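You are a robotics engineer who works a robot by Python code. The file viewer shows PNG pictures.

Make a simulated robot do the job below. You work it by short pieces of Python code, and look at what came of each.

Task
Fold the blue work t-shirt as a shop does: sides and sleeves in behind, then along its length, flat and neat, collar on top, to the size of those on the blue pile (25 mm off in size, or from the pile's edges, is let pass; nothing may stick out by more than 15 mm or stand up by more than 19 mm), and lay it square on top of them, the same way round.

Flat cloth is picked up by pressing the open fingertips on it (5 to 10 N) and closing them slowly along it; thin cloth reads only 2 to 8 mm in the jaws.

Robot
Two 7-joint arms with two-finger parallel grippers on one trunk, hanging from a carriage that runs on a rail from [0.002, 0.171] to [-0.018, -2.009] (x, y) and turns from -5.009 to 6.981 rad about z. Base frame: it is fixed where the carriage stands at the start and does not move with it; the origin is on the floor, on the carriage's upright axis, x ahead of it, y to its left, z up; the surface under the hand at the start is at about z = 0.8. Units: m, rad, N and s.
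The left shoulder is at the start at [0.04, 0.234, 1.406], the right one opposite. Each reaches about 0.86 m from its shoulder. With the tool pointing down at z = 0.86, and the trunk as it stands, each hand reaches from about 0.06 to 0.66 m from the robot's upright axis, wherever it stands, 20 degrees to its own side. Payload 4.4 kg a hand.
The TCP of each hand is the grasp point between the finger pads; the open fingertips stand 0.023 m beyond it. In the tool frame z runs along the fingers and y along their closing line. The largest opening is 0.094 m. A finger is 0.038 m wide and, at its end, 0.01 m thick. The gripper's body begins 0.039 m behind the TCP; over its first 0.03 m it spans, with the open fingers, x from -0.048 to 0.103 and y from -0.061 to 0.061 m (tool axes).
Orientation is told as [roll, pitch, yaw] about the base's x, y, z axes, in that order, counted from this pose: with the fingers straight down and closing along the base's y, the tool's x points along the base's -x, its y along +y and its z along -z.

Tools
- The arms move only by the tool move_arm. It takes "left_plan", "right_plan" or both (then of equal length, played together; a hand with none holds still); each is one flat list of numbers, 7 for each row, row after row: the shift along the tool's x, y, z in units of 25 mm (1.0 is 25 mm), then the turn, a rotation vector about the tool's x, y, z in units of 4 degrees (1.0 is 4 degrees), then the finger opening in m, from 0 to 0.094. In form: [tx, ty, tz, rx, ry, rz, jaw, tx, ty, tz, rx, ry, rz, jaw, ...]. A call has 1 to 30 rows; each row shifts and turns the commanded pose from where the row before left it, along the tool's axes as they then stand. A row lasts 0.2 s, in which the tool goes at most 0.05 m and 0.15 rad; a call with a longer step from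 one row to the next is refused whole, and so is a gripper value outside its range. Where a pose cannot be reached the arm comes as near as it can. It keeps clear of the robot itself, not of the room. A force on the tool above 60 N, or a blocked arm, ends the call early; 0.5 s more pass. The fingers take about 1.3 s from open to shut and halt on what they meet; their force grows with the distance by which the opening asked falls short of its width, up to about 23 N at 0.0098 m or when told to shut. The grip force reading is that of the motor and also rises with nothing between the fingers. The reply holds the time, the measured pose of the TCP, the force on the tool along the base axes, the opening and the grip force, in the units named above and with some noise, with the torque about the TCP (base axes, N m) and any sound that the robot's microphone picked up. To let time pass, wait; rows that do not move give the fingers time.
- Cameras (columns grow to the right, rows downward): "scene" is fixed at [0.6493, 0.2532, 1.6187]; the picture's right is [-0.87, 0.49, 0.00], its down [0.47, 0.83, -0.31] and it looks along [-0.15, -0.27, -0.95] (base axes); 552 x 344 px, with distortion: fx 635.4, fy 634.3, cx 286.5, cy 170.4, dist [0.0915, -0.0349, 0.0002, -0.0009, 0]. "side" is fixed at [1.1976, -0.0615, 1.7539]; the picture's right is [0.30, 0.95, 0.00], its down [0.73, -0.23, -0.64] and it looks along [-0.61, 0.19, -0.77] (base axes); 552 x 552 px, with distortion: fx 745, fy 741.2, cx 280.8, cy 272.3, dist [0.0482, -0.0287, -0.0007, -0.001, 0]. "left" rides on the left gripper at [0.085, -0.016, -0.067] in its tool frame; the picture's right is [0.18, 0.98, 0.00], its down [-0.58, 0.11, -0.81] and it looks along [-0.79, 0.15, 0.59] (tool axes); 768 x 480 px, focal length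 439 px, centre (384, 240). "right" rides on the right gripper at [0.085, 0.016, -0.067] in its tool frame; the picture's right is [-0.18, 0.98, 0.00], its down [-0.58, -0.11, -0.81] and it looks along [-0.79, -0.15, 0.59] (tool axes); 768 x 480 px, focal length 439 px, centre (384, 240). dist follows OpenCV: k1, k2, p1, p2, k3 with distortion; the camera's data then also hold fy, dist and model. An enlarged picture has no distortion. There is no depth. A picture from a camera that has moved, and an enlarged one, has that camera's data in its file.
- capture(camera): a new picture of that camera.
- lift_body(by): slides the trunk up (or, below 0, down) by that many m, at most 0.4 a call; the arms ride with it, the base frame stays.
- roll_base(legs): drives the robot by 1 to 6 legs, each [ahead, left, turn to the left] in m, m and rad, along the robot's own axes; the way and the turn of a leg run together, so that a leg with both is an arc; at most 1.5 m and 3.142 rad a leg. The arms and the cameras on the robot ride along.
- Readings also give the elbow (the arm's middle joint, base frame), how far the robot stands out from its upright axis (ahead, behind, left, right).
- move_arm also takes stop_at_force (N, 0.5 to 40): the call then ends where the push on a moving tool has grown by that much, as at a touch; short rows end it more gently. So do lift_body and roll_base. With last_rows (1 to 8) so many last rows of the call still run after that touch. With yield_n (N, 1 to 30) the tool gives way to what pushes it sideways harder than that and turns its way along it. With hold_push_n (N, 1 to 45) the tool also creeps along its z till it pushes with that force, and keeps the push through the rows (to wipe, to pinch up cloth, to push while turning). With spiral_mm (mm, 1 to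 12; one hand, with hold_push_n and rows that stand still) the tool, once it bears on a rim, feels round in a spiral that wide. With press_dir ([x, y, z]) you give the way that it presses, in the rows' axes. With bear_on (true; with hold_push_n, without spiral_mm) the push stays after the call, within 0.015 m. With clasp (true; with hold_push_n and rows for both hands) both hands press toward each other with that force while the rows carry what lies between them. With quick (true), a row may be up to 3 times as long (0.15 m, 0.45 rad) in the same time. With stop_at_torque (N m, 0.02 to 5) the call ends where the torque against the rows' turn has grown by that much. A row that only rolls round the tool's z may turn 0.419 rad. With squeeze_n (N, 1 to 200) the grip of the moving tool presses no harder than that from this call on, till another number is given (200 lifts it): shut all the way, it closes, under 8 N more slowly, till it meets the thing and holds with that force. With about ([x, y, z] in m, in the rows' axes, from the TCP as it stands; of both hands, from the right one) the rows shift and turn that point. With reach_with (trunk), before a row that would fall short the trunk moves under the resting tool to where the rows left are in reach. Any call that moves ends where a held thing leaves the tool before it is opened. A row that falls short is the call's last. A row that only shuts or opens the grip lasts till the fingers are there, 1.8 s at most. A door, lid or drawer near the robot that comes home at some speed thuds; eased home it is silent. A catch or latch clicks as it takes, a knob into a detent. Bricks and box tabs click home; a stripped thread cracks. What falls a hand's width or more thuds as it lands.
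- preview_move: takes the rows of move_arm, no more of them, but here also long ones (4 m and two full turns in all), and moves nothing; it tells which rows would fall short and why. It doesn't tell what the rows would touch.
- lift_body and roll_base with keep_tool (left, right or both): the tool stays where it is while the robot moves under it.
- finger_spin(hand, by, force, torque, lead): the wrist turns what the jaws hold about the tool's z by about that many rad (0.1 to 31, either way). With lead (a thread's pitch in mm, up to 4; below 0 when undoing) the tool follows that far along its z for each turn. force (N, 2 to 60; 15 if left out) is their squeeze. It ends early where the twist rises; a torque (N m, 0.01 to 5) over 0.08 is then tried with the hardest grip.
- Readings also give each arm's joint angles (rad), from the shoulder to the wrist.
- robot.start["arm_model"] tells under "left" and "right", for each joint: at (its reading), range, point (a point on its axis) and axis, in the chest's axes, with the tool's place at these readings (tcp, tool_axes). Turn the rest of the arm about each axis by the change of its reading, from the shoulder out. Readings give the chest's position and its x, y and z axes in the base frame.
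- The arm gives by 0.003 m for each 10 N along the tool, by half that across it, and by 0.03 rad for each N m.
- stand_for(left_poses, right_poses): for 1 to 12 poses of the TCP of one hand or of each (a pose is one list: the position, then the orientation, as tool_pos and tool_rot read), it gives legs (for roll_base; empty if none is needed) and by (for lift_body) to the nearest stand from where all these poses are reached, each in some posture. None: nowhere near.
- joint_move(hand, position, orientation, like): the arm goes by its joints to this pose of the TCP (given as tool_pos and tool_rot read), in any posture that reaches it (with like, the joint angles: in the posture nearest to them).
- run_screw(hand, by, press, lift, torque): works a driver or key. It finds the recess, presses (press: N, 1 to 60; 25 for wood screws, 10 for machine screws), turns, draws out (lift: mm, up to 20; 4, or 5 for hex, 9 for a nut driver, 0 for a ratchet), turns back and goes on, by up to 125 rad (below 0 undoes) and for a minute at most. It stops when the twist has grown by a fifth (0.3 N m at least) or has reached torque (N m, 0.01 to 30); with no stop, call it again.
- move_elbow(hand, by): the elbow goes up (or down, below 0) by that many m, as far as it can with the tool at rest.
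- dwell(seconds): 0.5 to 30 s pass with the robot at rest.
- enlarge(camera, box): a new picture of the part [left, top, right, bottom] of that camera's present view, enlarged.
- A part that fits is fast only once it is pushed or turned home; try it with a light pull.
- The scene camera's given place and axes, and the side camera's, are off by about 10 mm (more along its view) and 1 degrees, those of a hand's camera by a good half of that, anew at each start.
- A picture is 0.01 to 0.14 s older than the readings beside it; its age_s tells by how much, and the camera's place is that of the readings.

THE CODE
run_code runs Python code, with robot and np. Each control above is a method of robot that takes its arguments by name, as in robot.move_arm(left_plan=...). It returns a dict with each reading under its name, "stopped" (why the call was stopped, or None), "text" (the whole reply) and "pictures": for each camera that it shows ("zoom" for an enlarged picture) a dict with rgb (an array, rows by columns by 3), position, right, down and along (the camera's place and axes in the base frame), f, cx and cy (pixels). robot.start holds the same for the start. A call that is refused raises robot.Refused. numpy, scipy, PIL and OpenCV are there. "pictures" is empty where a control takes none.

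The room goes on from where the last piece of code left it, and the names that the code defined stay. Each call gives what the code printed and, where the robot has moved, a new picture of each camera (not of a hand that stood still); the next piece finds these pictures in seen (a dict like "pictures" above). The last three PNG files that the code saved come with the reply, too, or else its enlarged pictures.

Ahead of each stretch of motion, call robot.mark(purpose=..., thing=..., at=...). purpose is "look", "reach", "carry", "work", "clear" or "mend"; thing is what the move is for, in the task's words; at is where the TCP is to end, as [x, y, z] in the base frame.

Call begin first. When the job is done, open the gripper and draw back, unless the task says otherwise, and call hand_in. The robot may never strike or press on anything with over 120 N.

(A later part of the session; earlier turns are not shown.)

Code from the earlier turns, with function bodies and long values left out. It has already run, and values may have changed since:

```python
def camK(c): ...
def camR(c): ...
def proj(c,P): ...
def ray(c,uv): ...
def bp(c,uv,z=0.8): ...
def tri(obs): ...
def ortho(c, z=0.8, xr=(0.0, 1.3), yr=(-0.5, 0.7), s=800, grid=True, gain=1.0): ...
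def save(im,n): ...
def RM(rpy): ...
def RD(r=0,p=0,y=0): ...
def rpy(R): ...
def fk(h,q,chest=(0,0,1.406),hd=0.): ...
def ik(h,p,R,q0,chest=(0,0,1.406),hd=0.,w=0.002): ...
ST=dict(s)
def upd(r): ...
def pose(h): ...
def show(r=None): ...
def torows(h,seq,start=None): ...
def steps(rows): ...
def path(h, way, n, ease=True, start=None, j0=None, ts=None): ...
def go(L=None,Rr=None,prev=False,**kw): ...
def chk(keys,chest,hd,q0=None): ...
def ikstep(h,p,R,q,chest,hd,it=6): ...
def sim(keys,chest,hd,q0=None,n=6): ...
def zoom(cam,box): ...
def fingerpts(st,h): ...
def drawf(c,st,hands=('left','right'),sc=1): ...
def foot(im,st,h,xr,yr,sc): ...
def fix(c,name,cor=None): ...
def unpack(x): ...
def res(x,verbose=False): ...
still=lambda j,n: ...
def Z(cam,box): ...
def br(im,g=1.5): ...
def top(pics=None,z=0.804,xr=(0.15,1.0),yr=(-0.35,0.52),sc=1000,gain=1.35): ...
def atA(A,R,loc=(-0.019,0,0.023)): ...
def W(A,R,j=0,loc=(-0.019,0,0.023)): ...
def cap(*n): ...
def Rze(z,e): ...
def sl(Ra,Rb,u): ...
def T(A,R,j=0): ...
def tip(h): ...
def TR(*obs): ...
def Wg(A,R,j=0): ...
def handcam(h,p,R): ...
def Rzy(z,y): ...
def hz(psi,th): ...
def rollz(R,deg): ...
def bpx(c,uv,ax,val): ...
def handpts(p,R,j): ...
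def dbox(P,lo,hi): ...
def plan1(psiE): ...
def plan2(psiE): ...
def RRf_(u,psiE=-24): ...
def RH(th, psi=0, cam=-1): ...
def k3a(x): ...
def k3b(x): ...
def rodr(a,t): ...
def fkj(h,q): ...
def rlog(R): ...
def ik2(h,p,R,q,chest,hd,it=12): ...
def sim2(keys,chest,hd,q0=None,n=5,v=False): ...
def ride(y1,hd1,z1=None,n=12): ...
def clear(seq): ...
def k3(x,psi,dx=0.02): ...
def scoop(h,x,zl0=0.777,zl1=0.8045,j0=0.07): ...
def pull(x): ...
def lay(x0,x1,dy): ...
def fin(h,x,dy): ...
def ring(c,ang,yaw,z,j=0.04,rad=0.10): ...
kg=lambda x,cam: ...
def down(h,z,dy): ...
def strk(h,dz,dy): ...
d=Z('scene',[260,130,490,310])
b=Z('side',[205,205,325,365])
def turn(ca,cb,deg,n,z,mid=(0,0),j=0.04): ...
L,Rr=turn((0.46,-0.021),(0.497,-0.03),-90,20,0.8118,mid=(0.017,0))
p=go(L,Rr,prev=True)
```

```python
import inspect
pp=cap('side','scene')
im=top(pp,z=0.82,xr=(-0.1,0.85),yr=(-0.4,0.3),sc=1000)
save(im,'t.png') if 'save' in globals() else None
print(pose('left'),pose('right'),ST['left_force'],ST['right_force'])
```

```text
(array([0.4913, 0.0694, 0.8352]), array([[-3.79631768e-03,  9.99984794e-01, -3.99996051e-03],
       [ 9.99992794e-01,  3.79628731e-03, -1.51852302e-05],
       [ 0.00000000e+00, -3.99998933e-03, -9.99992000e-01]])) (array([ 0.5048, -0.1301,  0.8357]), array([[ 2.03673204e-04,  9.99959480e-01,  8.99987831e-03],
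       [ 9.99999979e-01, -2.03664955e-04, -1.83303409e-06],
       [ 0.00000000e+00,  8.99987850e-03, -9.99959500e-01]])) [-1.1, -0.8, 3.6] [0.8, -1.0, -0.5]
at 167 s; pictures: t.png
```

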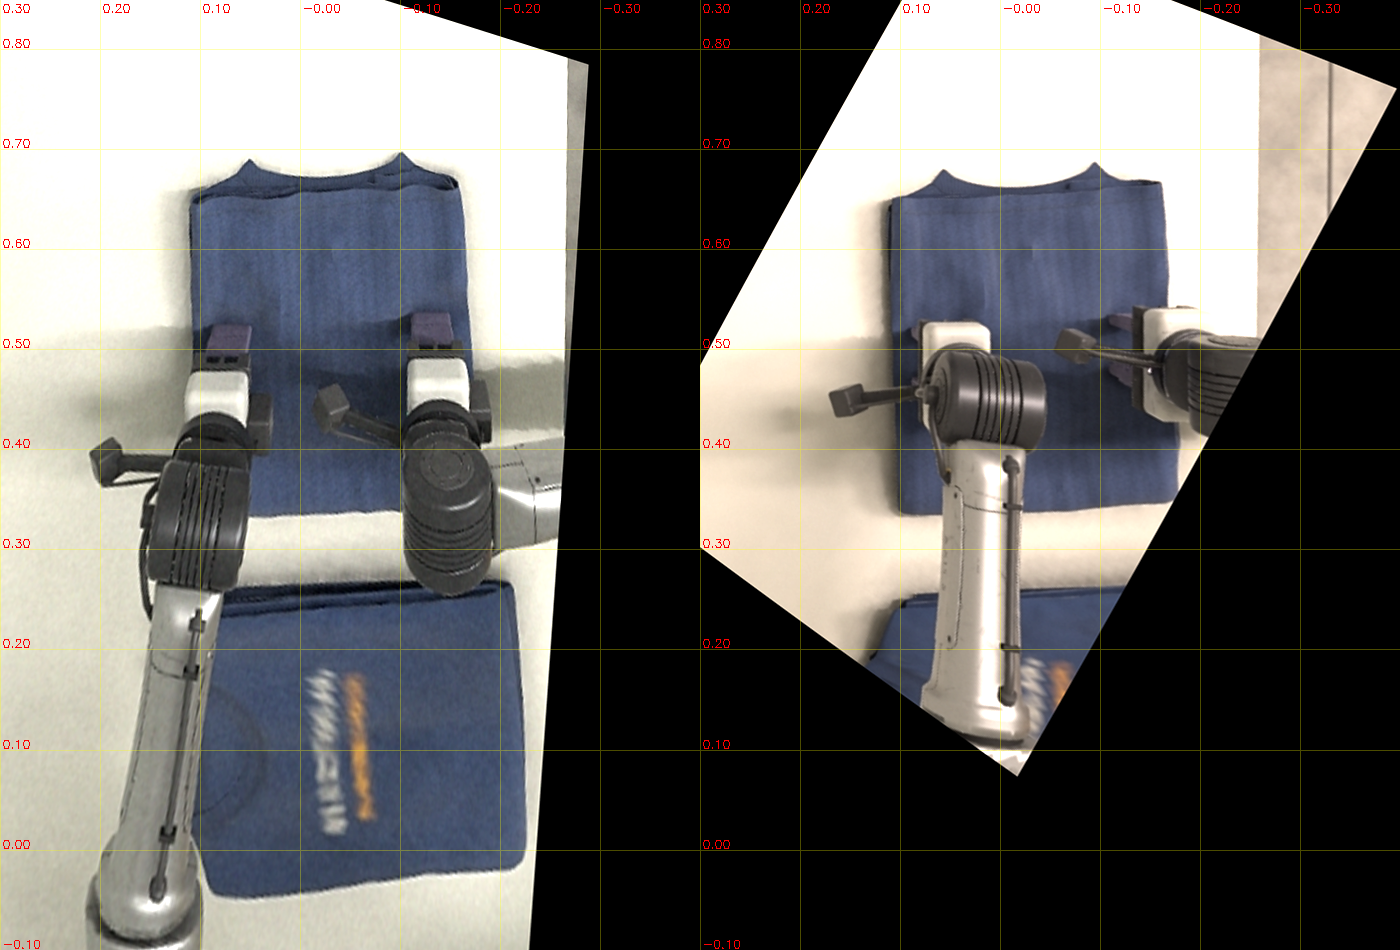

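```python
ca=(0.508,-0.030)
def hop(zt=0.852,zl=0.826):
    Ls=[];Rs=[]
    for ang,z in ((100,zt-0.006),(125,zt),(155,zt),(178,zt-0.006),(183,zl)):
        l,r=ring(ca,ang,-90,z);Ls.append(l);Rs.append(r)
    l0=T(tip('left')+[0,0,0.02],RD(0,0,-90),0.04);r0=T(tip('right')+[0,0,0.02],RD(0,0,-90),0.04)
    return path('left',[l0]+Ls,14,j0=0.04),path('right',[r0]+Rs,14,j0=0.04)
L,Rr=hop()
for q in L: print(q[0].round(3),end=' ')
print()
p=go(L,Rr,prev=True)
o,sc=sim2({'left':L[::3]+[L[-1]],'right':Rr[::3]+[Rr[-1]]},ST['chest position'],ST['robot x, y, heading'][2],v=True)
```

```text
[0.491 0.069 0.844] [0.491 0.069 0.855] [0.491 0.069 0.868] [0.484 0.066 0.872] [0.467 0.06  0.874] [0.45  0.051 0.875] [0.437 0.04  0.875] [0.425 0.027 0.875] [0.417 0.012 0.875] [ 0.412 -0.004  0.874] [ 0.409 -0.019  0.872] [ 0.408 -0.028  0.868] [ 0.408 -0.033  0.859] [ 0.408 -0.035  0.849] 
{'left_plan': (np.float64(0.019), np.float64(0.003), 14), 'right_plan': (np.float64(0.019), np.float64(0.005), 14)}
every row is in reach
  l [0.491 0.069 0.844] [-0. -0. -1.] err 0.000 max 0.000 margin 0.35 q [ 1.41 -0.05 -1.86  0.81  1.64 -1.26 -1.42] elb [0.18 0.08 1.1 ]
  l [0.484 0.066 0.872] [ 0.  0. -1.] err 0.000 max 0.000 margin 0.40 q [ 1.46 -0.   -1.84  0.93  1.64 -1.29 -1.36] elb [0.17 0.1  1.12]
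  l [0.437 0.04  0.875] [ 0.  0. -1.] err 0.000 max 0.000 margin 0.53 q [ 1.5   0.12 -1.87  1.27  1.6  -1.26 -1.15] elb [0.14 0.14 1.14]
  l [ 0.412 -0.004  0.874] [ 0.  0. -1.] err 0.000 max 0.000 margin 0.53 q [ 1.52  0.13 -1.89  1.44  1.56 -1.24 -0.98] elb [0.14 0.14 1.14]
  l [ 0.408 -0.033  0.859] [ 0.  0. -1.] err 0.000 max 0.000 margin 0.50 q [ 1.49  0.1  -1.9   1.46  1.53 -1.22 -0.9 ] elb [0.15 0.13 1.13]
  l [ 0.408 -0.035  0.849] [ 0.  0. -1.] err 0.000 max 0.000 margin 0.49 q [ 1.48  0.09 -1.91  1.45  1.52 -1.21 -0.9 ] elb [0.15 0.13 1.13]
  r [ 0.505 -0.13   0.846] [ 0. -0. -1.] err 0.000 max 0.000 margin 0.28 q [ 0.85  0.63 -1.03  1.75 -2.12  1.72  0.07] elb [ 0.5  -0.46  0.97]
  r [ 0.529 -0.128  0.87 ] [ 0.  0. -1.] err 0.000 max 0.000 margin 0.31 q [ 0.96  0.66 -1.09  1.71 -2.03  1.7   0.05] elb [ 0.52 -0.45  1.01]
  r [ 0.575 -0.104  0.875] [ 0.  0. -1.] err 0.000 max 0.000 margin 0.36 q [ 1.06  0.62 -1.15  1.5  -1.99  1.65 -0.07] elb [ 0.53 -0.43  1.03]
  r [ 0.603 -0.059  0.874] [ 0.  0. -1.] err 0.000 max 0.000 margin 0.40 q [ 1.14  0.49 -1.18  1.25 -1.98  1.6  -0.17] elb [ 0.52 -0.38  1.04]
  r [ 0.608 -0.027  0.86 ] [ 0.  0. -1.] err 0.000 max 0.000 margin 0.45 q [ 1.16  0.39 -1.21  1.08 -2.    1.56 -0.23] elb [ 0.51 -0.34  1.04]
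  r [ 0.608 -0.025  0.849] [ 0.  0. -1.] err 0.000 max 0.000 margin 0.47 q [ 1.15  0.37 -1.22  1.05 -2.    1.54 -0.24] elb [ 0.5  -0.33  1.04]
at 167 s; pictures: scene, side
```

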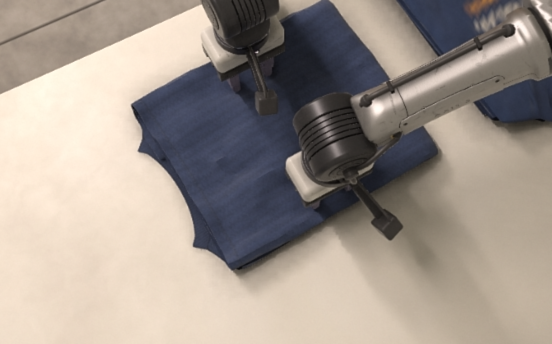

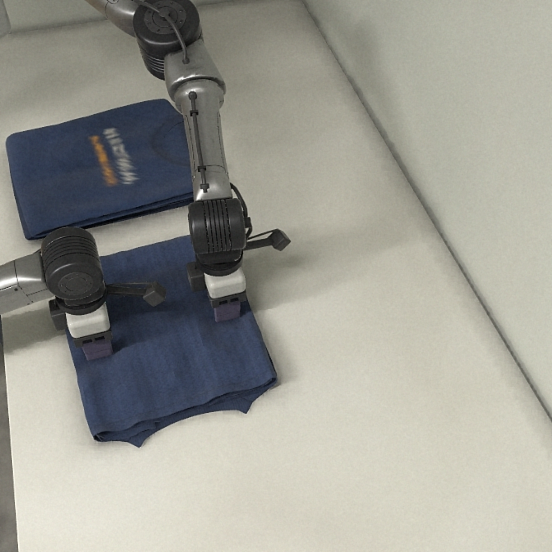

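```python
l,r_=ring(ca,183,-90,0.8122)
robot.mark(purpose='reach',thing='blue work t-shirt',at=[float(v) for v in l[0]])
L,Rr=hop(zl=0.822)
for z in (0.817,0.814,0.8122,0.8122,0.8122):
    a,b=ring(ca,183,-90,z);L.append(a);Rr.append(b)
r=go(L,Rr)
```

```text
{'left_plan': (np.float64(0.0193), np.float64(0.003), 19), 'right_plan': (np.float64(0.0194), np.float64(0.005), 19)}
t 171.2 stopped None base [-0.0026, -0.3195, 0.722] chest [-0.0032, -0.3222, 1.1698]
  left [0.408, -0.0358, 0.8343] [0.1, 0.2, -90.2] F [0.6, 0.7, 0.7] w 0.0403 g 0.0 elb [0.153, 0.125, 1.123] q [1.477, 0.072, -1.95, 1.436, 1.52, -1.178, -0.904]
  right [0.6064, -0.0244, 0.8332] [-0.3, -0.1, -90.0] F [-0.5, -1.9, -1.8] w 0.0385 g 0.0 elb [0.487, -0.328, 1.004] q [1.051, 0.325, -1.018, 1.023, -2.171, 1.604, -0.298]
at 171 s; pictures: scene, right, left, side
```

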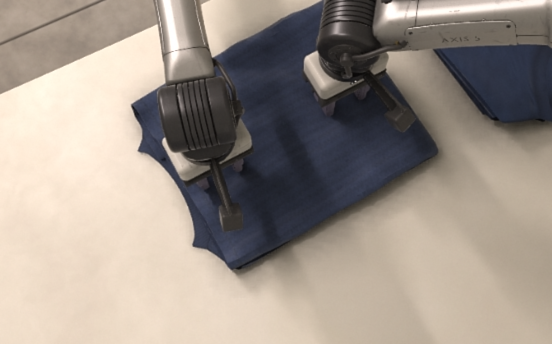

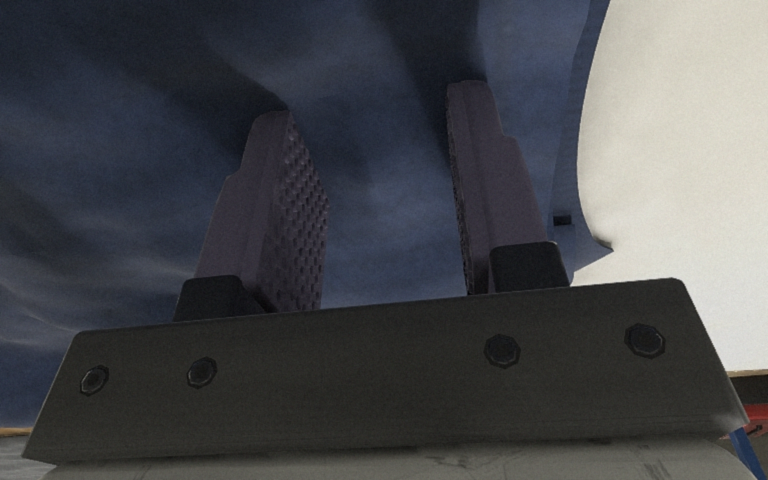

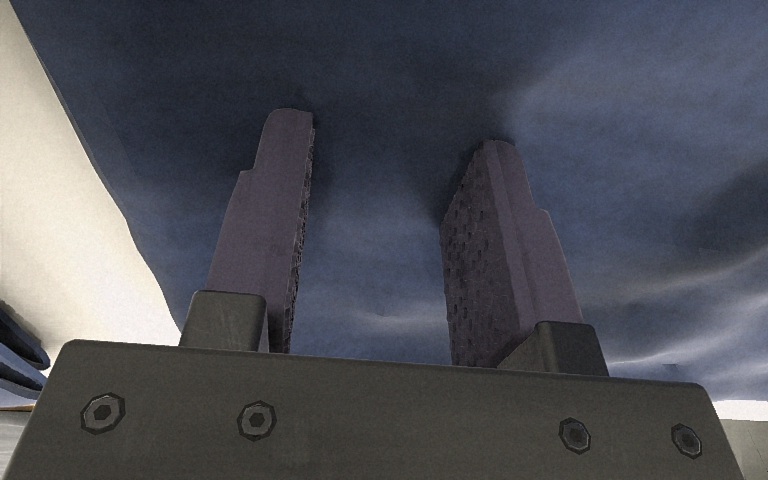

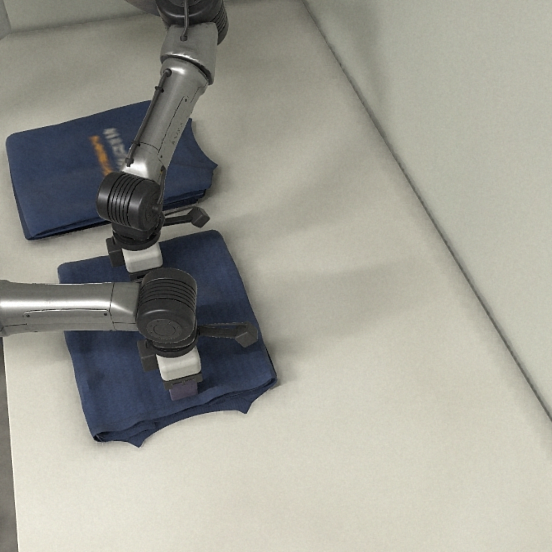

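```python
cb=(0.467,-0.139)
L,Rr=turn(ca,cb,-92,22,0.8112,mid=(0.015,0.012))
print(L[-1][0].round(3),Rr[-1][0].round(3))
p=go(L,Rr,prev=True)
o,sc=sim2({'left':L[2::4]+[L[-1]],'right':Rr[2::4]+[Rr[-1]]},ST['chest position'],ST['robot x, y, heading'][2],v=True)
```

```text
[ 0.465 -0.039  0.834] [ 0.469 -0.237  0.834]
{'left_plan': (np.float64(0.0054), np.float64(0.094), 24), 'right_plan': (np.float64(0.0162), np.float64(0.094), 24)}
every row is in reach
  l [ 0.408 -0.033  0.834] [ 0.  0. -1.] err 0.000 max 0.000 margin 0.48 q [ 1.47  0.08 -1.95  1.43  1.52 -1.18 -0.95] elb [0.15 0.13 1.12]
  l [ 0.411 -0.021  0.834] [ 0.  0. -1.] err 0.000 max 0.000 margin 0.49 q [ 1.48  0.09 -1.95  1.41  1.54 -1.17 -1.23] elb [0.15 0.13 1.12]
  l [ 0.421 -0.008  0.834] [ 0.  0. -1.] err 0.000 max 0.000 margin 0.48 q [ 1.47  0.08 -1.94  1.35  1.56 -1.18 -1.63] elb [0.15 0.13 1.12]
  l [ 0.437 -0.006  0.834] [ 0.  0. -1.] err 0.000 max 0.000 margin 0.45 q [ 1.46  0.05 -1.93  1.27  1.57 -1.19 -2.05] elb [0.16 0.12 1.12]
  l [ 0.452 -0.018  0.834] [ 0.  0. -1.] err 0.000 max 0.000 margin 0.39 q [ 1.45 -0.01 -1.92  1.2   1.58 -1.2  -2.4 ] elb [0.17 0.1  1.11]
  l [ 0.463 -0.035  0.834] [ 0.  0. -1.] err 0.000 max 0.000 margin 0.35 q [ 1.43 -0.05 -1.9   1.15  1.57 -1.22 -2.63] elb [0.18 0.09 1.11]
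  l [ 0.465 -0.039  0.834] [ 0.  0. -1.] err 0.000 max 0.000 margin 0.33 q [ 1.42 -0.06 -1.89  1.14  1.56 -1.23 -2.67] elb [0.18 0.08 1.11]
  r [ 0.607 -0.03   0.834] [ 0.  0. -1.] err 0.000 max 0.000 margin 0.40 q [ 1.05  0.35 -1.03  1.05 -2.16  1.6  -0.25] elb [ 0.49 -0.34  1.  ]
  r [ 0.605 -0.065  0.834] [ 0.  0. -1.] err 0.000 max 0.000 margin 0.37 q [ 0.99  0.44 -1.    1.21 -2.16  1.63  0.03] elb [ 0.5  -0.37  0.99]
  r [ 0.59  -0.113  0.834] [ 0.  0. -1.] err 0.000 max 0.000 margin 0.34 q [ 0.91  0.57 -0.97  1.43 -2.14  1.67  0.43] elb [ 0.5  -0.43  0.98]
  r [ 0.555 -0.165  0.834] [ 0.  0. -1.] err 0.000 max 0.000 margin 0.32 q [ 0.81  0.71 -0.96  1.69 -2.11  1.68  0.91] elb [ 0.5  -0.49  0.98]
  r [ 0.511 -0.208  0.834] [ 0.  0. -1.] err 0.000 max 0.000 margin 0.33 q [ 0.73  0.82 -0.96  1.91 -2.1   1.68  1.37] elb [ 0.5  -0.53  0.98]
  r [ 0.475 -0.234  0.834] [ 0.  0. -1.] err 0.000 max 0.000 margin 0.34 q [ 0.68  0.88 -0.99  2.06 -2.11  1.67  1.7 ] elb [ 0.49 -0.56  0.98]
  r [ 0.469 -0.237  0.834] [ 0.  0. -1.] err 0.000 max 0.000 margin 0.36 q [ 0.7   0.9  -1.03  2.08 -2.1   1.65  1.77] elb [ 0.5  -0.56  0.99]
at 171 s; pictures: scene, side
```

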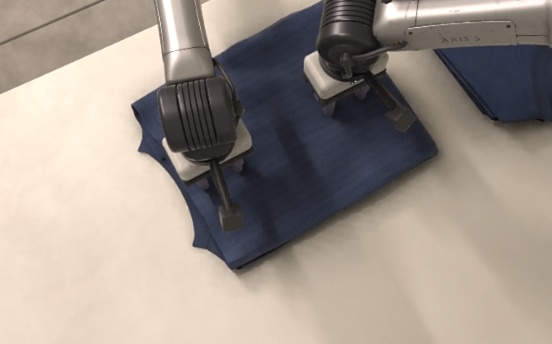

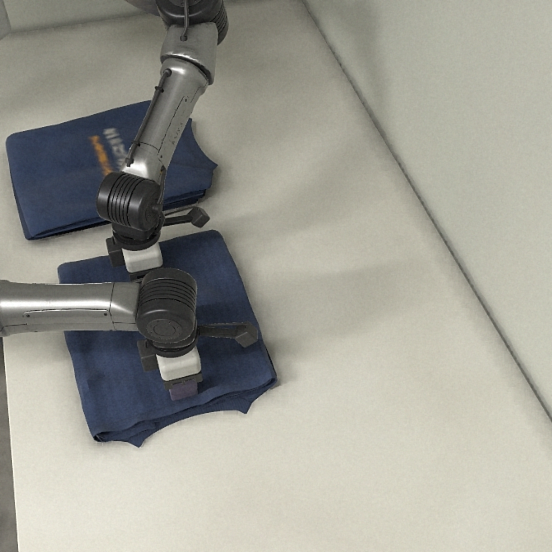

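```python
robot.mark(purpose='work',thing='blue work t-shirt',at=[float(v) for v in Rr[-1][0]])
r=go(L,Rr)
pp=cap('side','scene')
save(top(pp,z=0.815,xr=(0.15,0.8),yr=(-0.4,0.2),sc=1200),'t.png')
```

```text
{'left_plan': (np.float64(0.0054), np.float64(0.094), 24), 'right_plan': (np.float64(0.0162), np.float64(0.094), 24)}
t 176.5 stopped None base [-0.0026, -0.3195, 0.722] chest [-0.003, -0.3224, 1.1722]
  left [0.4657, -0.039, 0.834] [-0.2, 0.3, 178.1] F [0.6, 0.4, 0.1] w 0.0403 g 0.0 elb [0.183, 0.081, 1.11] q [1.431, -0.068, -1.915, 1.14, 1.576, -1.208, -2.665]
  right [0.4708, -0.238, 0.8346] [0.0, 0.2, 178.2] F [1.8, -2.5, -1.3] w 0.0387 g 0.4 elb [0.469, -0.561, 0.947] q [0.527, 0.815, -0.794, 2.08, -2.189, 1.777, 1.679]
at 178 s; pictures: scene, right, left, side, t.png
```

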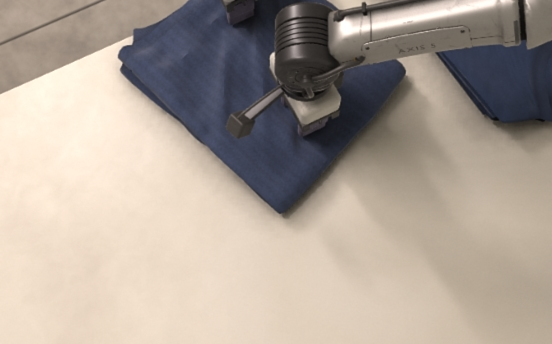

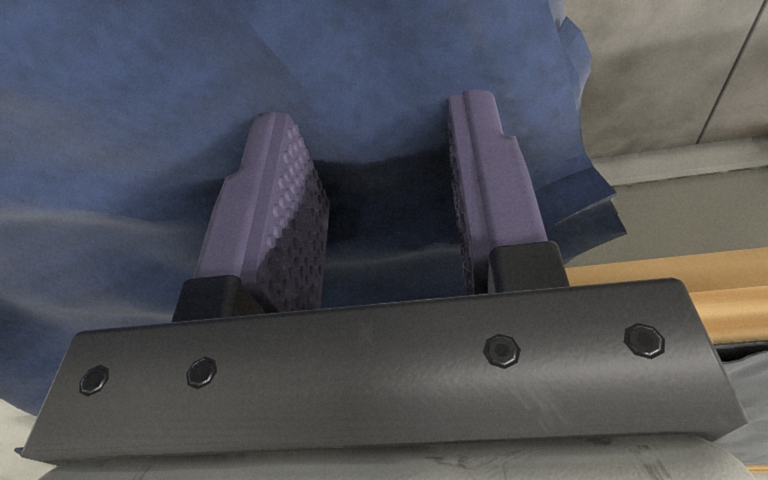

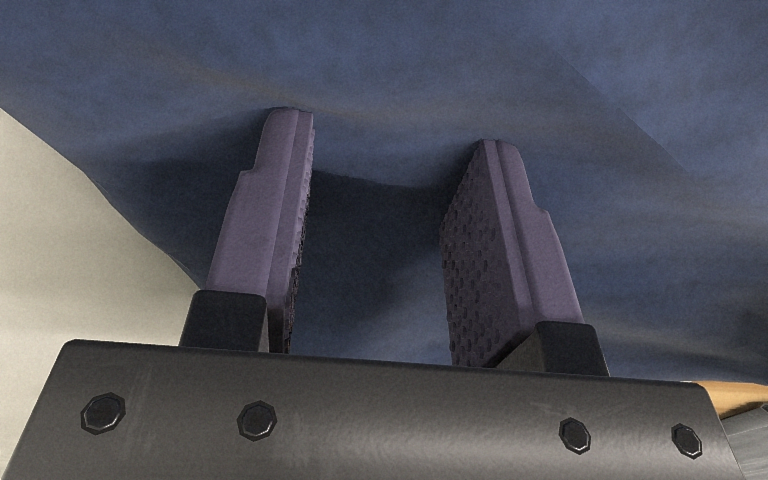

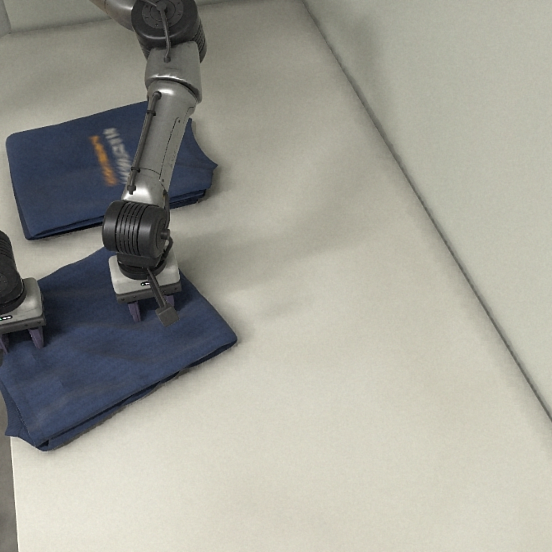

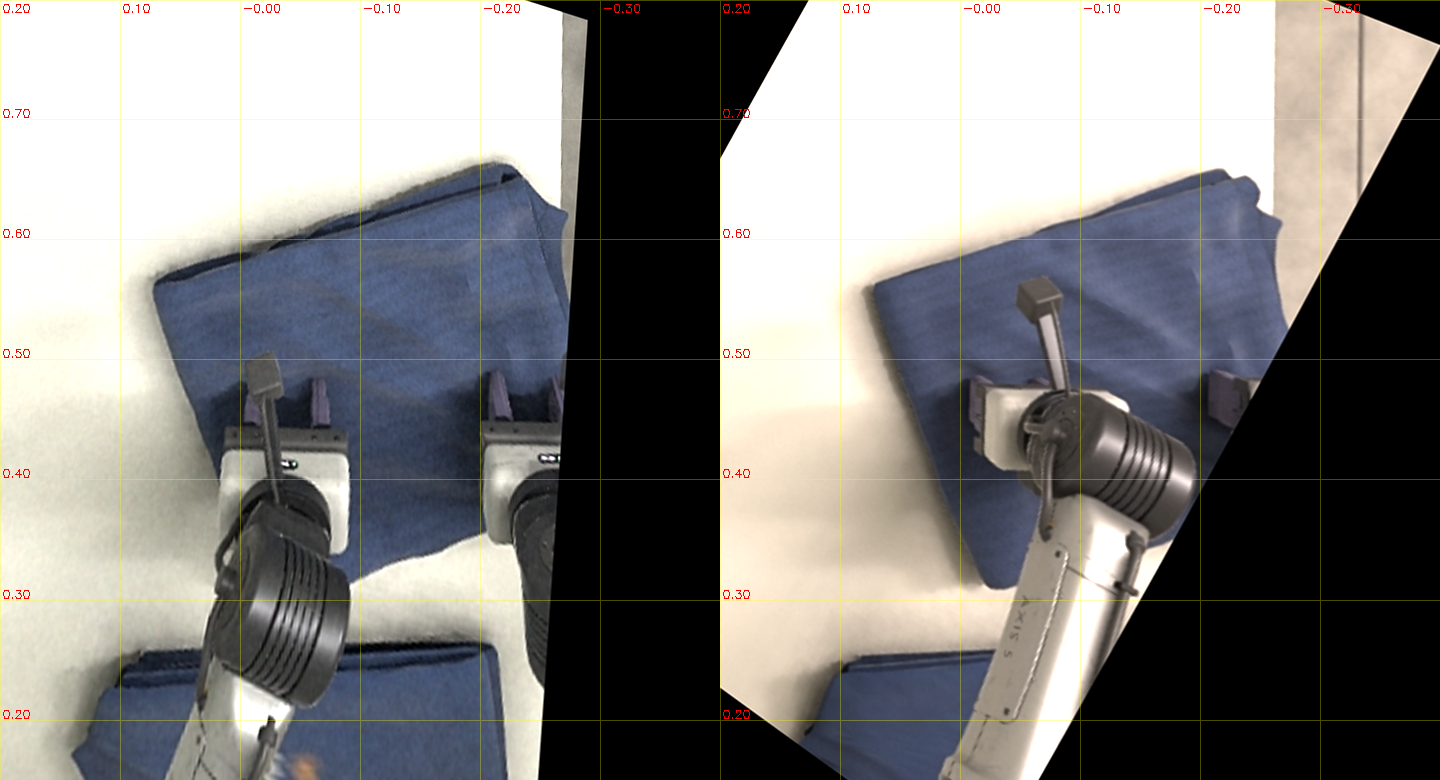

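```python
z1=Z('side',[0,230,250,480]); z2=Z('scene',[100,0,420,220])
print(z1['rgb'].shape,z2['rgb'].shape)
save(br(z1['rgb']) if True else 0,'a.png'); save(br(z2['rgb']),'b.png')
im=np.hstack([ortho(z,0.815,(0.28,0.70),(-0.33,0.11),1700,gain=1.5) for z in (z1,z2)]);save(im,'c.png')
```

```text
(552, 552, 3) (347, 552, 3)
at 178 s; pictures: a.png, b.png, c.png
```

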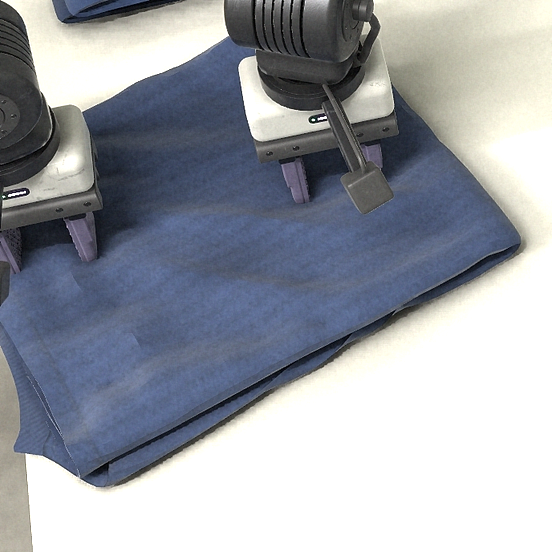

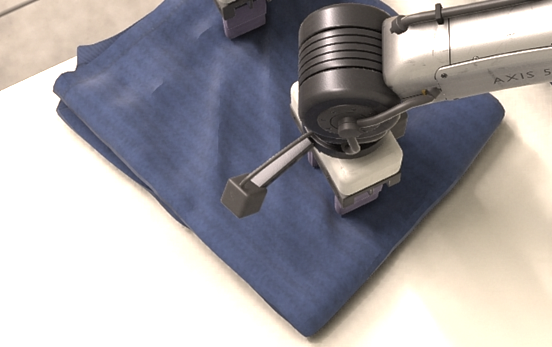

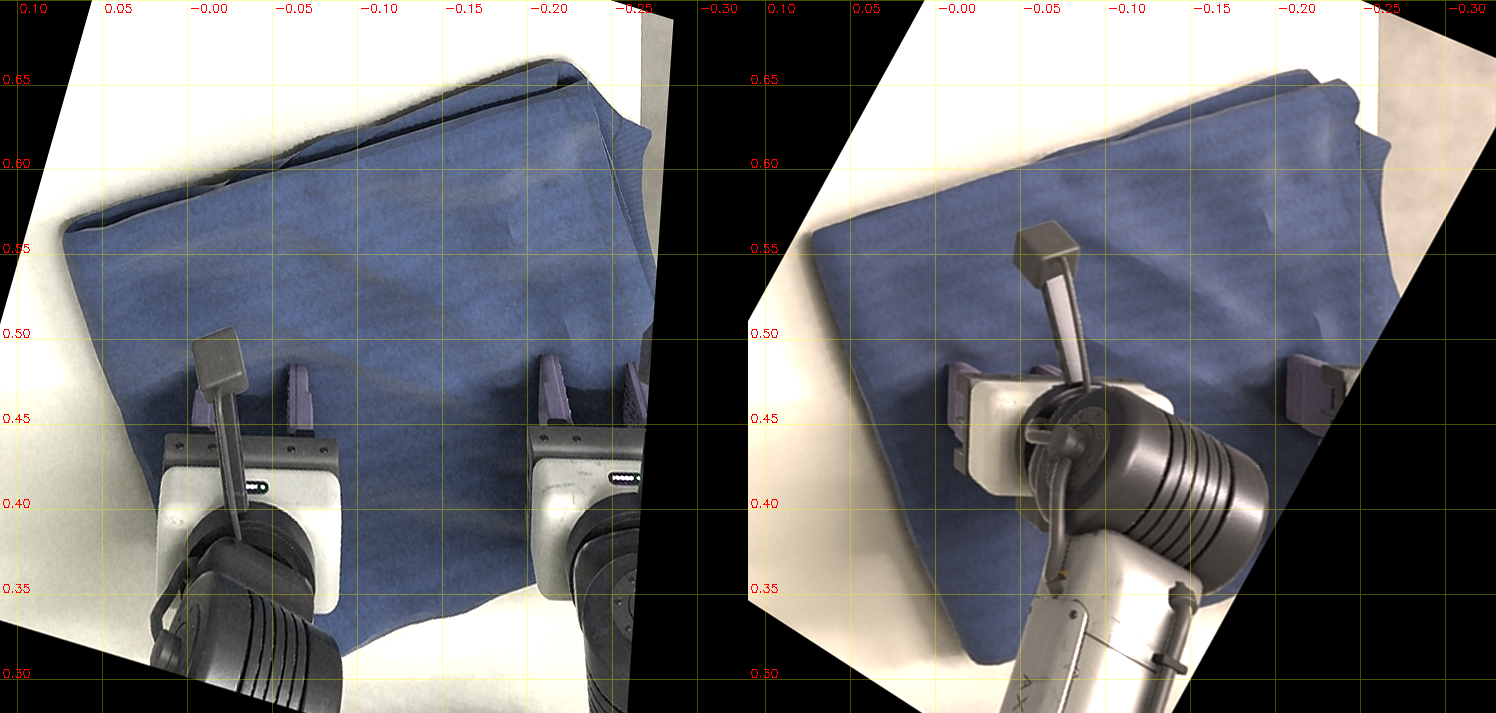

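```python
def rigid(h,piv,deg,sh,z,n,yawf=1.0,j=0.04,pre=3):
    t0=tip(h);yw=rpy(pose(h)[1])[2];z0=t0[2];q=[]
    for u in np.arange(1,pre+1)/pre: q.append(T((t0[0],t0[1],z0+(z-z0)*min(1,u*1.5)),RM([0,0,yw]),j))
    for u in np.arange(1,n+1)/n:
        v=0.5*u+0.5*(0.5-0.5*np.cos(np.pi*u));a=np.radians(deg)*v
        d=np.array([[np.cos(a),-np.sin(a)],[np.sin(a),np.cos(a)]])@(t0[:2]-np.array(piv))+np.array(piv)+np.array(sh)*v
        q.append(T((d[0],d[1],z),RM([0,0,yw+a*yawf]),j))
    return q
piv=(0.4375,0.022);sh=(0.024,-0.001)
L=rigid('left',piv,-18.5,sh,0.8105,10,yawf=0.0);Rr=rigid('right',piv,-18.5,sh,0.807,10)
L+= [L[-1]]*2;Rr+=[Rr[-1]]*2
print(L[-1][0].round(3),Rr[-1][0].round(3))
p=go(L,Rr,prev=True)
if 'every row' in p['text']:
    robot.mark(purpose='work',thing='blue work t-shirt',at=[float(v) for v in Rr[-1][0]])
    r=go(L,Rr)
    z1=Z('side',[0,230,250,480]); z2=Z('scene',[100,0,420,220])
    im=np.hstack([ortho(z,0.815,(0.28,0.70),(-0.33,0.11),1700,gain=1.5) for z in (z1,z2)]);save(im,'c.png')
```

```text
[ 0.469 -0.046  0.834] [ 0.411 -0.236  0.83 ]
{'left_plan': (np.float64(0.0011), np.float64(0.006), 15), 'right_plan': (np.float64(0.0077), np.float64(0.041), 15)}
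every row is in reach
{'left_plan': (np.float64(0.0011), np.float64(0.006), 15), 'right_plan': (np.float64(0.0077), np.float64(0.041), 15)}
t 180.9 stopped None base [-0.0026, -0.3195, 0.722] chest [-0.0029, -0.3222, 1.1713]
  left [0.4687, -0.0454, 0.8335] [0.1, -0.4, 178.1] F [1.6, 1.5, 0.2] w 0.0403 g 0.0 elb [0.187, 0.075, 1.108] q [1.426, -0.087, -1.908, 1.115, 1.587, -1.223, -2.674]
  right [0.4111, -0.2356, 0.8316] [-0.1, -0.2, 159.6] F [2.8, -2.1, -0.2] w 0.0387 g 0.3 elb [0.466, -0.554, 0.94] q [0.534, 0.796, -0.909, 2.208, -2.215, 1.789, 2.178]
at 182 s; pictures: scene, right, left, side, c.png
```

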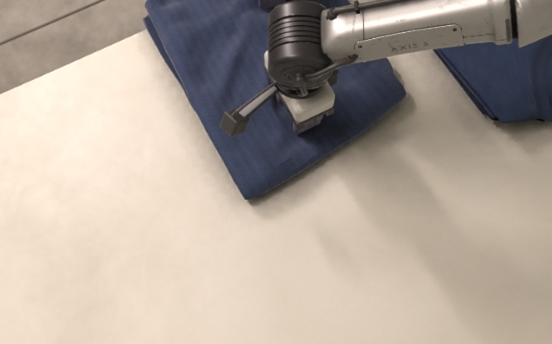

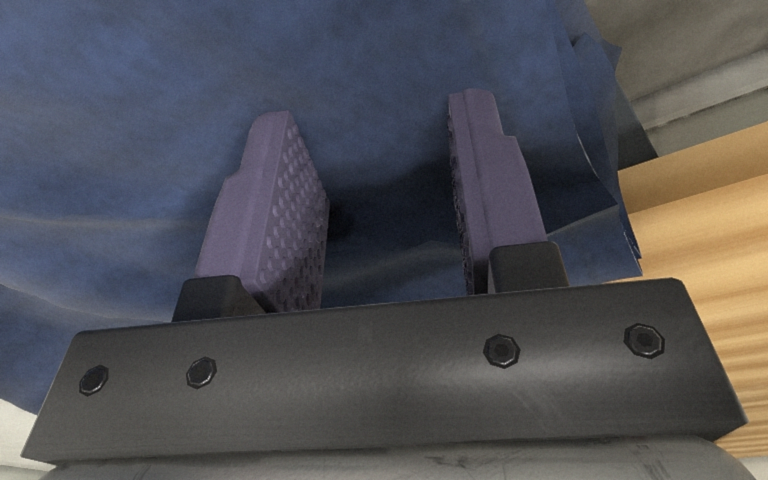

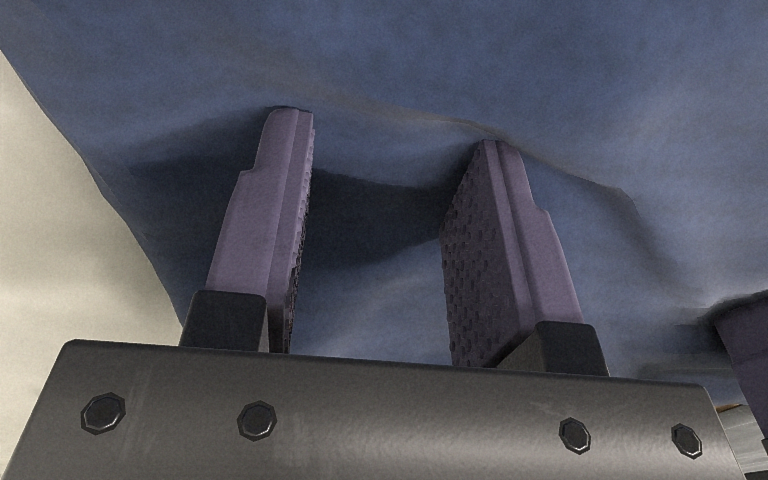

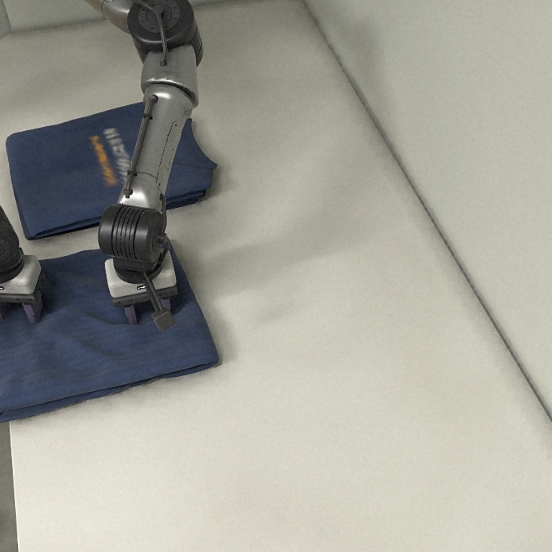

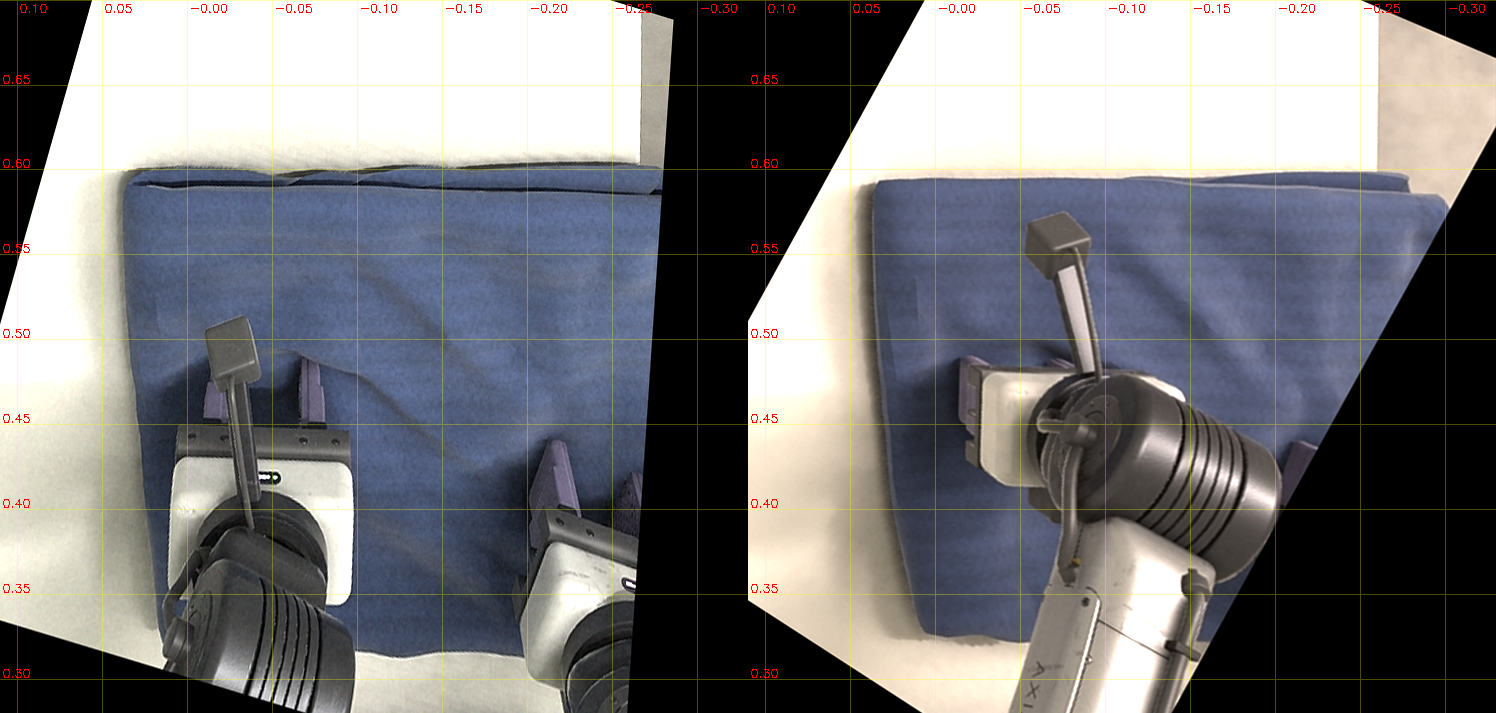

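```python
zr=Z('right',[480,0,768,300]); zp=Z('side',[130,90,250,230])
save(br(zr['rgb']),'a.png'); save(br(zp['rgb']),'b.png')
cr=fix(seen['right'],'right')
for uv in [(640,275),(622,205),(610,205),(620,45),(600,42),(575,40),(560,60),(590,170)]:
    print(uv,[np.round(bp(cr,uv,z),3) for z in (0.79,0.80,0.81)])
```

```text
(640, 275) [array([[ 0.265, -0.294,  0.79 ]]), array([[ 0.285, -0.293,  0.8  ]]), array([[ 0.305, -0.291,  0.81 ]])]
(622, 205) [array([[ 0.326, -0.293,  0.79 ]]), array([[ 0.34 , -0.292,  0.8  ]]), array([[ 0.355, -0.291,  0.81 ]])]
(610, 205) [array([[ 0.328, -0.289,  0.79 ]]), array([[ 0.342, -0.289,  0.8  ]]), array([[ 0.357, -0.288,  0.81 ]])]
(620, 45) [array([[ 0.397, -0.302,  0.79 ]]), array([[ 0.405, -0.3  ,  0.8  ]]), array([[ 0.413, -0.298,  0.81 ]])]
(600, 42) [array([[ 0.401, -0.297,  0.79 ]]), array([[ 0.409, -0.296,  0.8  ]]), array([[ 0.416, -0.294,  0.81 ]])]
(575, 40) [array([[ 0.405, -0.292,  0.79 ]]), array([[ 0.412, -0.291,  0.8  ]]), array([[ 0.419, -0.29 ,  0.81 ]])]
(560, 60) [array([[ 0.401, -0.287,  0.79 ]]), array([[ 0.409, -0.286,  0.8  ]]), array([[ 0.416, -0.286,  0.81 ]])]
(590, 170) [array([[ 0.352, -0.286,  0.79 ]]), array([[ 0.364, -0.286,  0.8  ]]), array([[ 0.376, -0.285,  0.81 ]])]
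at 182 s; pictures: a.png, b.png
```

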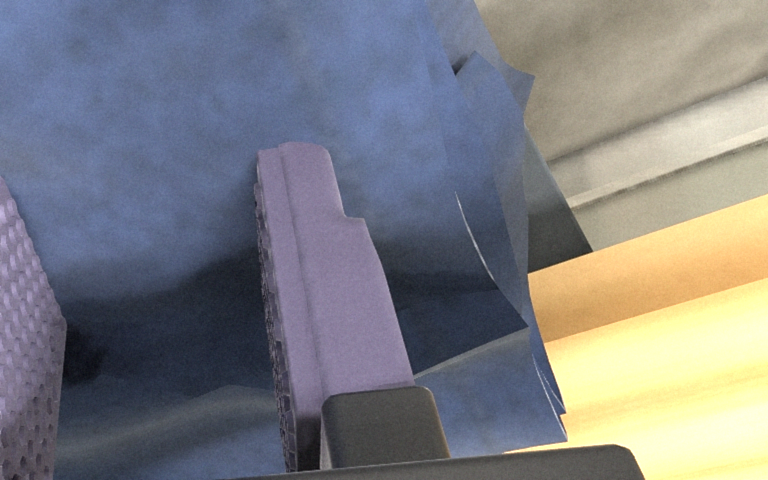

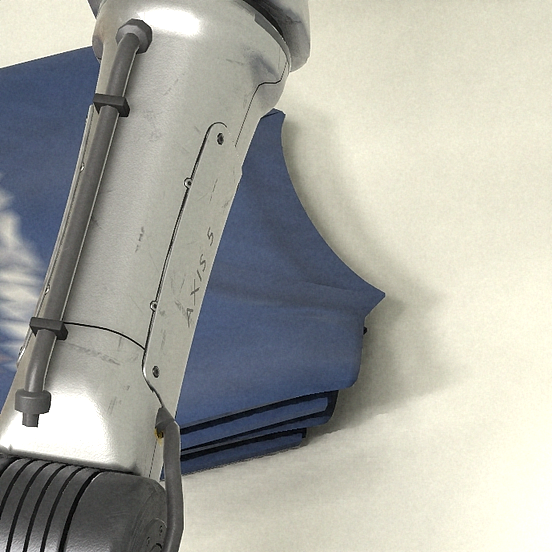

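```python
tl=tip('left');yl=rpy(pose('left')[1])[2]
Rr=path('right',[T((0.411,-0.233,0.8125),RD(0,0,163),0.04),T((0.43,-0.230,0.8122),RD(0,0,170),0.04),T((0.455,-0.229,0.8118),RD(0,0,178),0.04)],10,j0=0.04,ts=[2,5.5,10])
Lp=T((tl[0],tl[1],0.8075),RM([0,0,yl]),0.04)
L=path('left',[Lp],2,j0=0.04)+[Lp]*8
robot.mark(purpose='mend',thing='blue work t-shirt',at=[float(v) for v in Rr[-1][0]])
r=go(L,Rr)
z1=Z('side',[0,230,250,480]); z2=Z('scene',[100,0,420,220])
im=np.hstack([ortho(z,0.815,(0.28,0.70),(-0.33,0.11),1700,gain=1.5) for z in (z1,z2)]);save(im,'c.png')
```

```text
{'left_plan': (np.float64(0.0015), np.float64(0.004), 10), 'right_plan': (np.float64(0.0089), np.float64(0.043), 10)}
t 184.7 stopped None base [-0.0026, -0.3195, 0.722] chest [-0.0031, -0.3222, 1.1713]
  left [0.4687, -0.0452, 0.8317] [0.1, 0.3, 178.0] F [0.6, 0.3, 4.6] w 0.0403 g 0.1 elb [0.186, 0.076, 1.107] q [1.424, -0.084, -1.908, 1.124, 1.574, -1.21, -2.667]
  right [0.4538, -0.2292, 0.8332] [0.4, -0.1, 178.0] F [0.5, -1.5, -1.5] w 0.0385 g 0.1 elb [0.483, -0.552, 0.962] q [0.621, 0.833, -0.937, 2.098, -2.15, 1.731, 1.777]
at 185 s; pictures: scene, right, side, c.png
```

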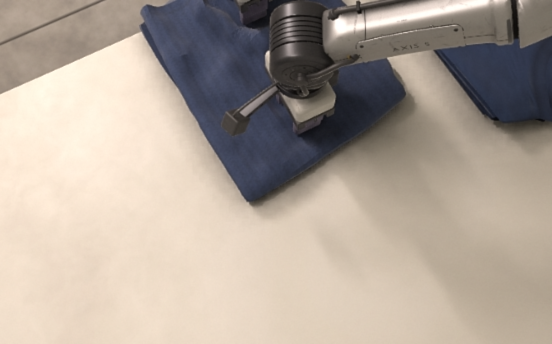

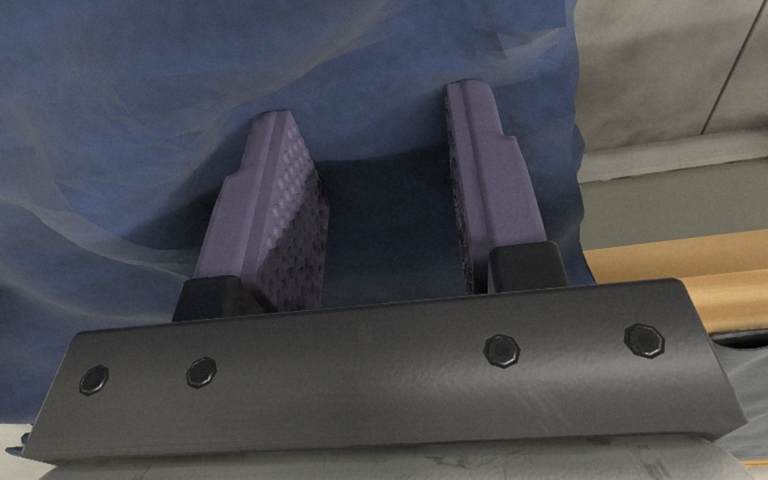

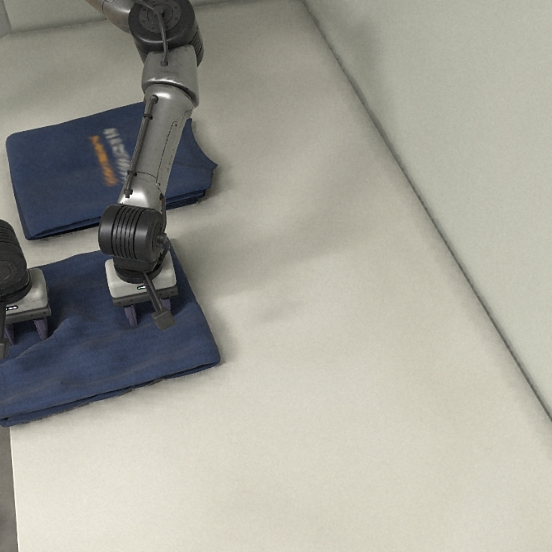

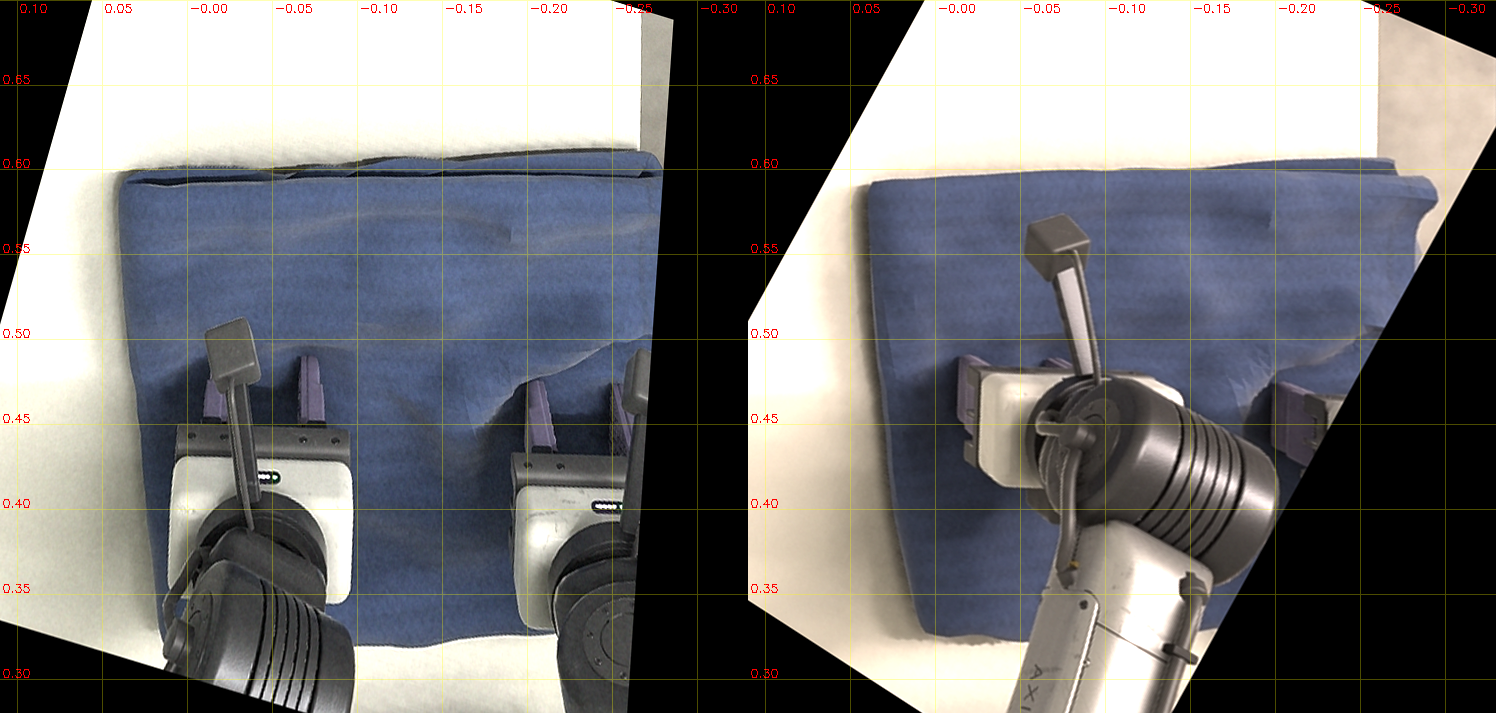

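```python
Rr=path('right',[T((0.475,-0.229,0.8145),RD(0,0,180),0.04),T((0.52,-0.229,0.8175),RD(0,0,180),0.04),T((0.565,-0.229,0.819),RD(0,0,180),0.04)],12,j0=0.04)
robot.mark(purpose='mend',thing='blue work t-shirt',at=[float(v) for v in Rr[-1][0]])
r=go(None,Rr)
z1=Z('side',[0,230,250,480]); z2=Z('scene',[100,0,420,220])
im=np.hstack([ortho(z,0.815,(0.28,0.70),(-0.33,0.11),1700,gain=1.5) for z in (z1,z2)]);save(im,'c.png')
```

```text
{'right_plan': (np.float64(0.0117), np.float64(0.013), 12)}
t 188.0 stopped None base [-0.0026, -0.3195, 0.722] chest [-0.0031, -0.3221, 1.1713]
  left [0.469, -0.0454, 0.8318] [0.1, 0.4, 178.1] F [0.9, 0.2, 4.2] w 0.0403 g 0.3 elb [0.186, 0.076, 1.107] q [1.424, -0.084, -1.908, 1.122, 1.574, -1.208, -2.665]
  right [0.5652, -0.2282, 0.8425] [-0.2, -0.2, -179.9] F [-0.7, -2.0, -1.7] w 0.0385 g 0.0 elb [0.501, -0.549, 0.989] q [0.726, 0.866, -0.885, 1.806, -2.065, 1.662, 1.456]
at 188 s; pictures: scene, right, side, c.png
```

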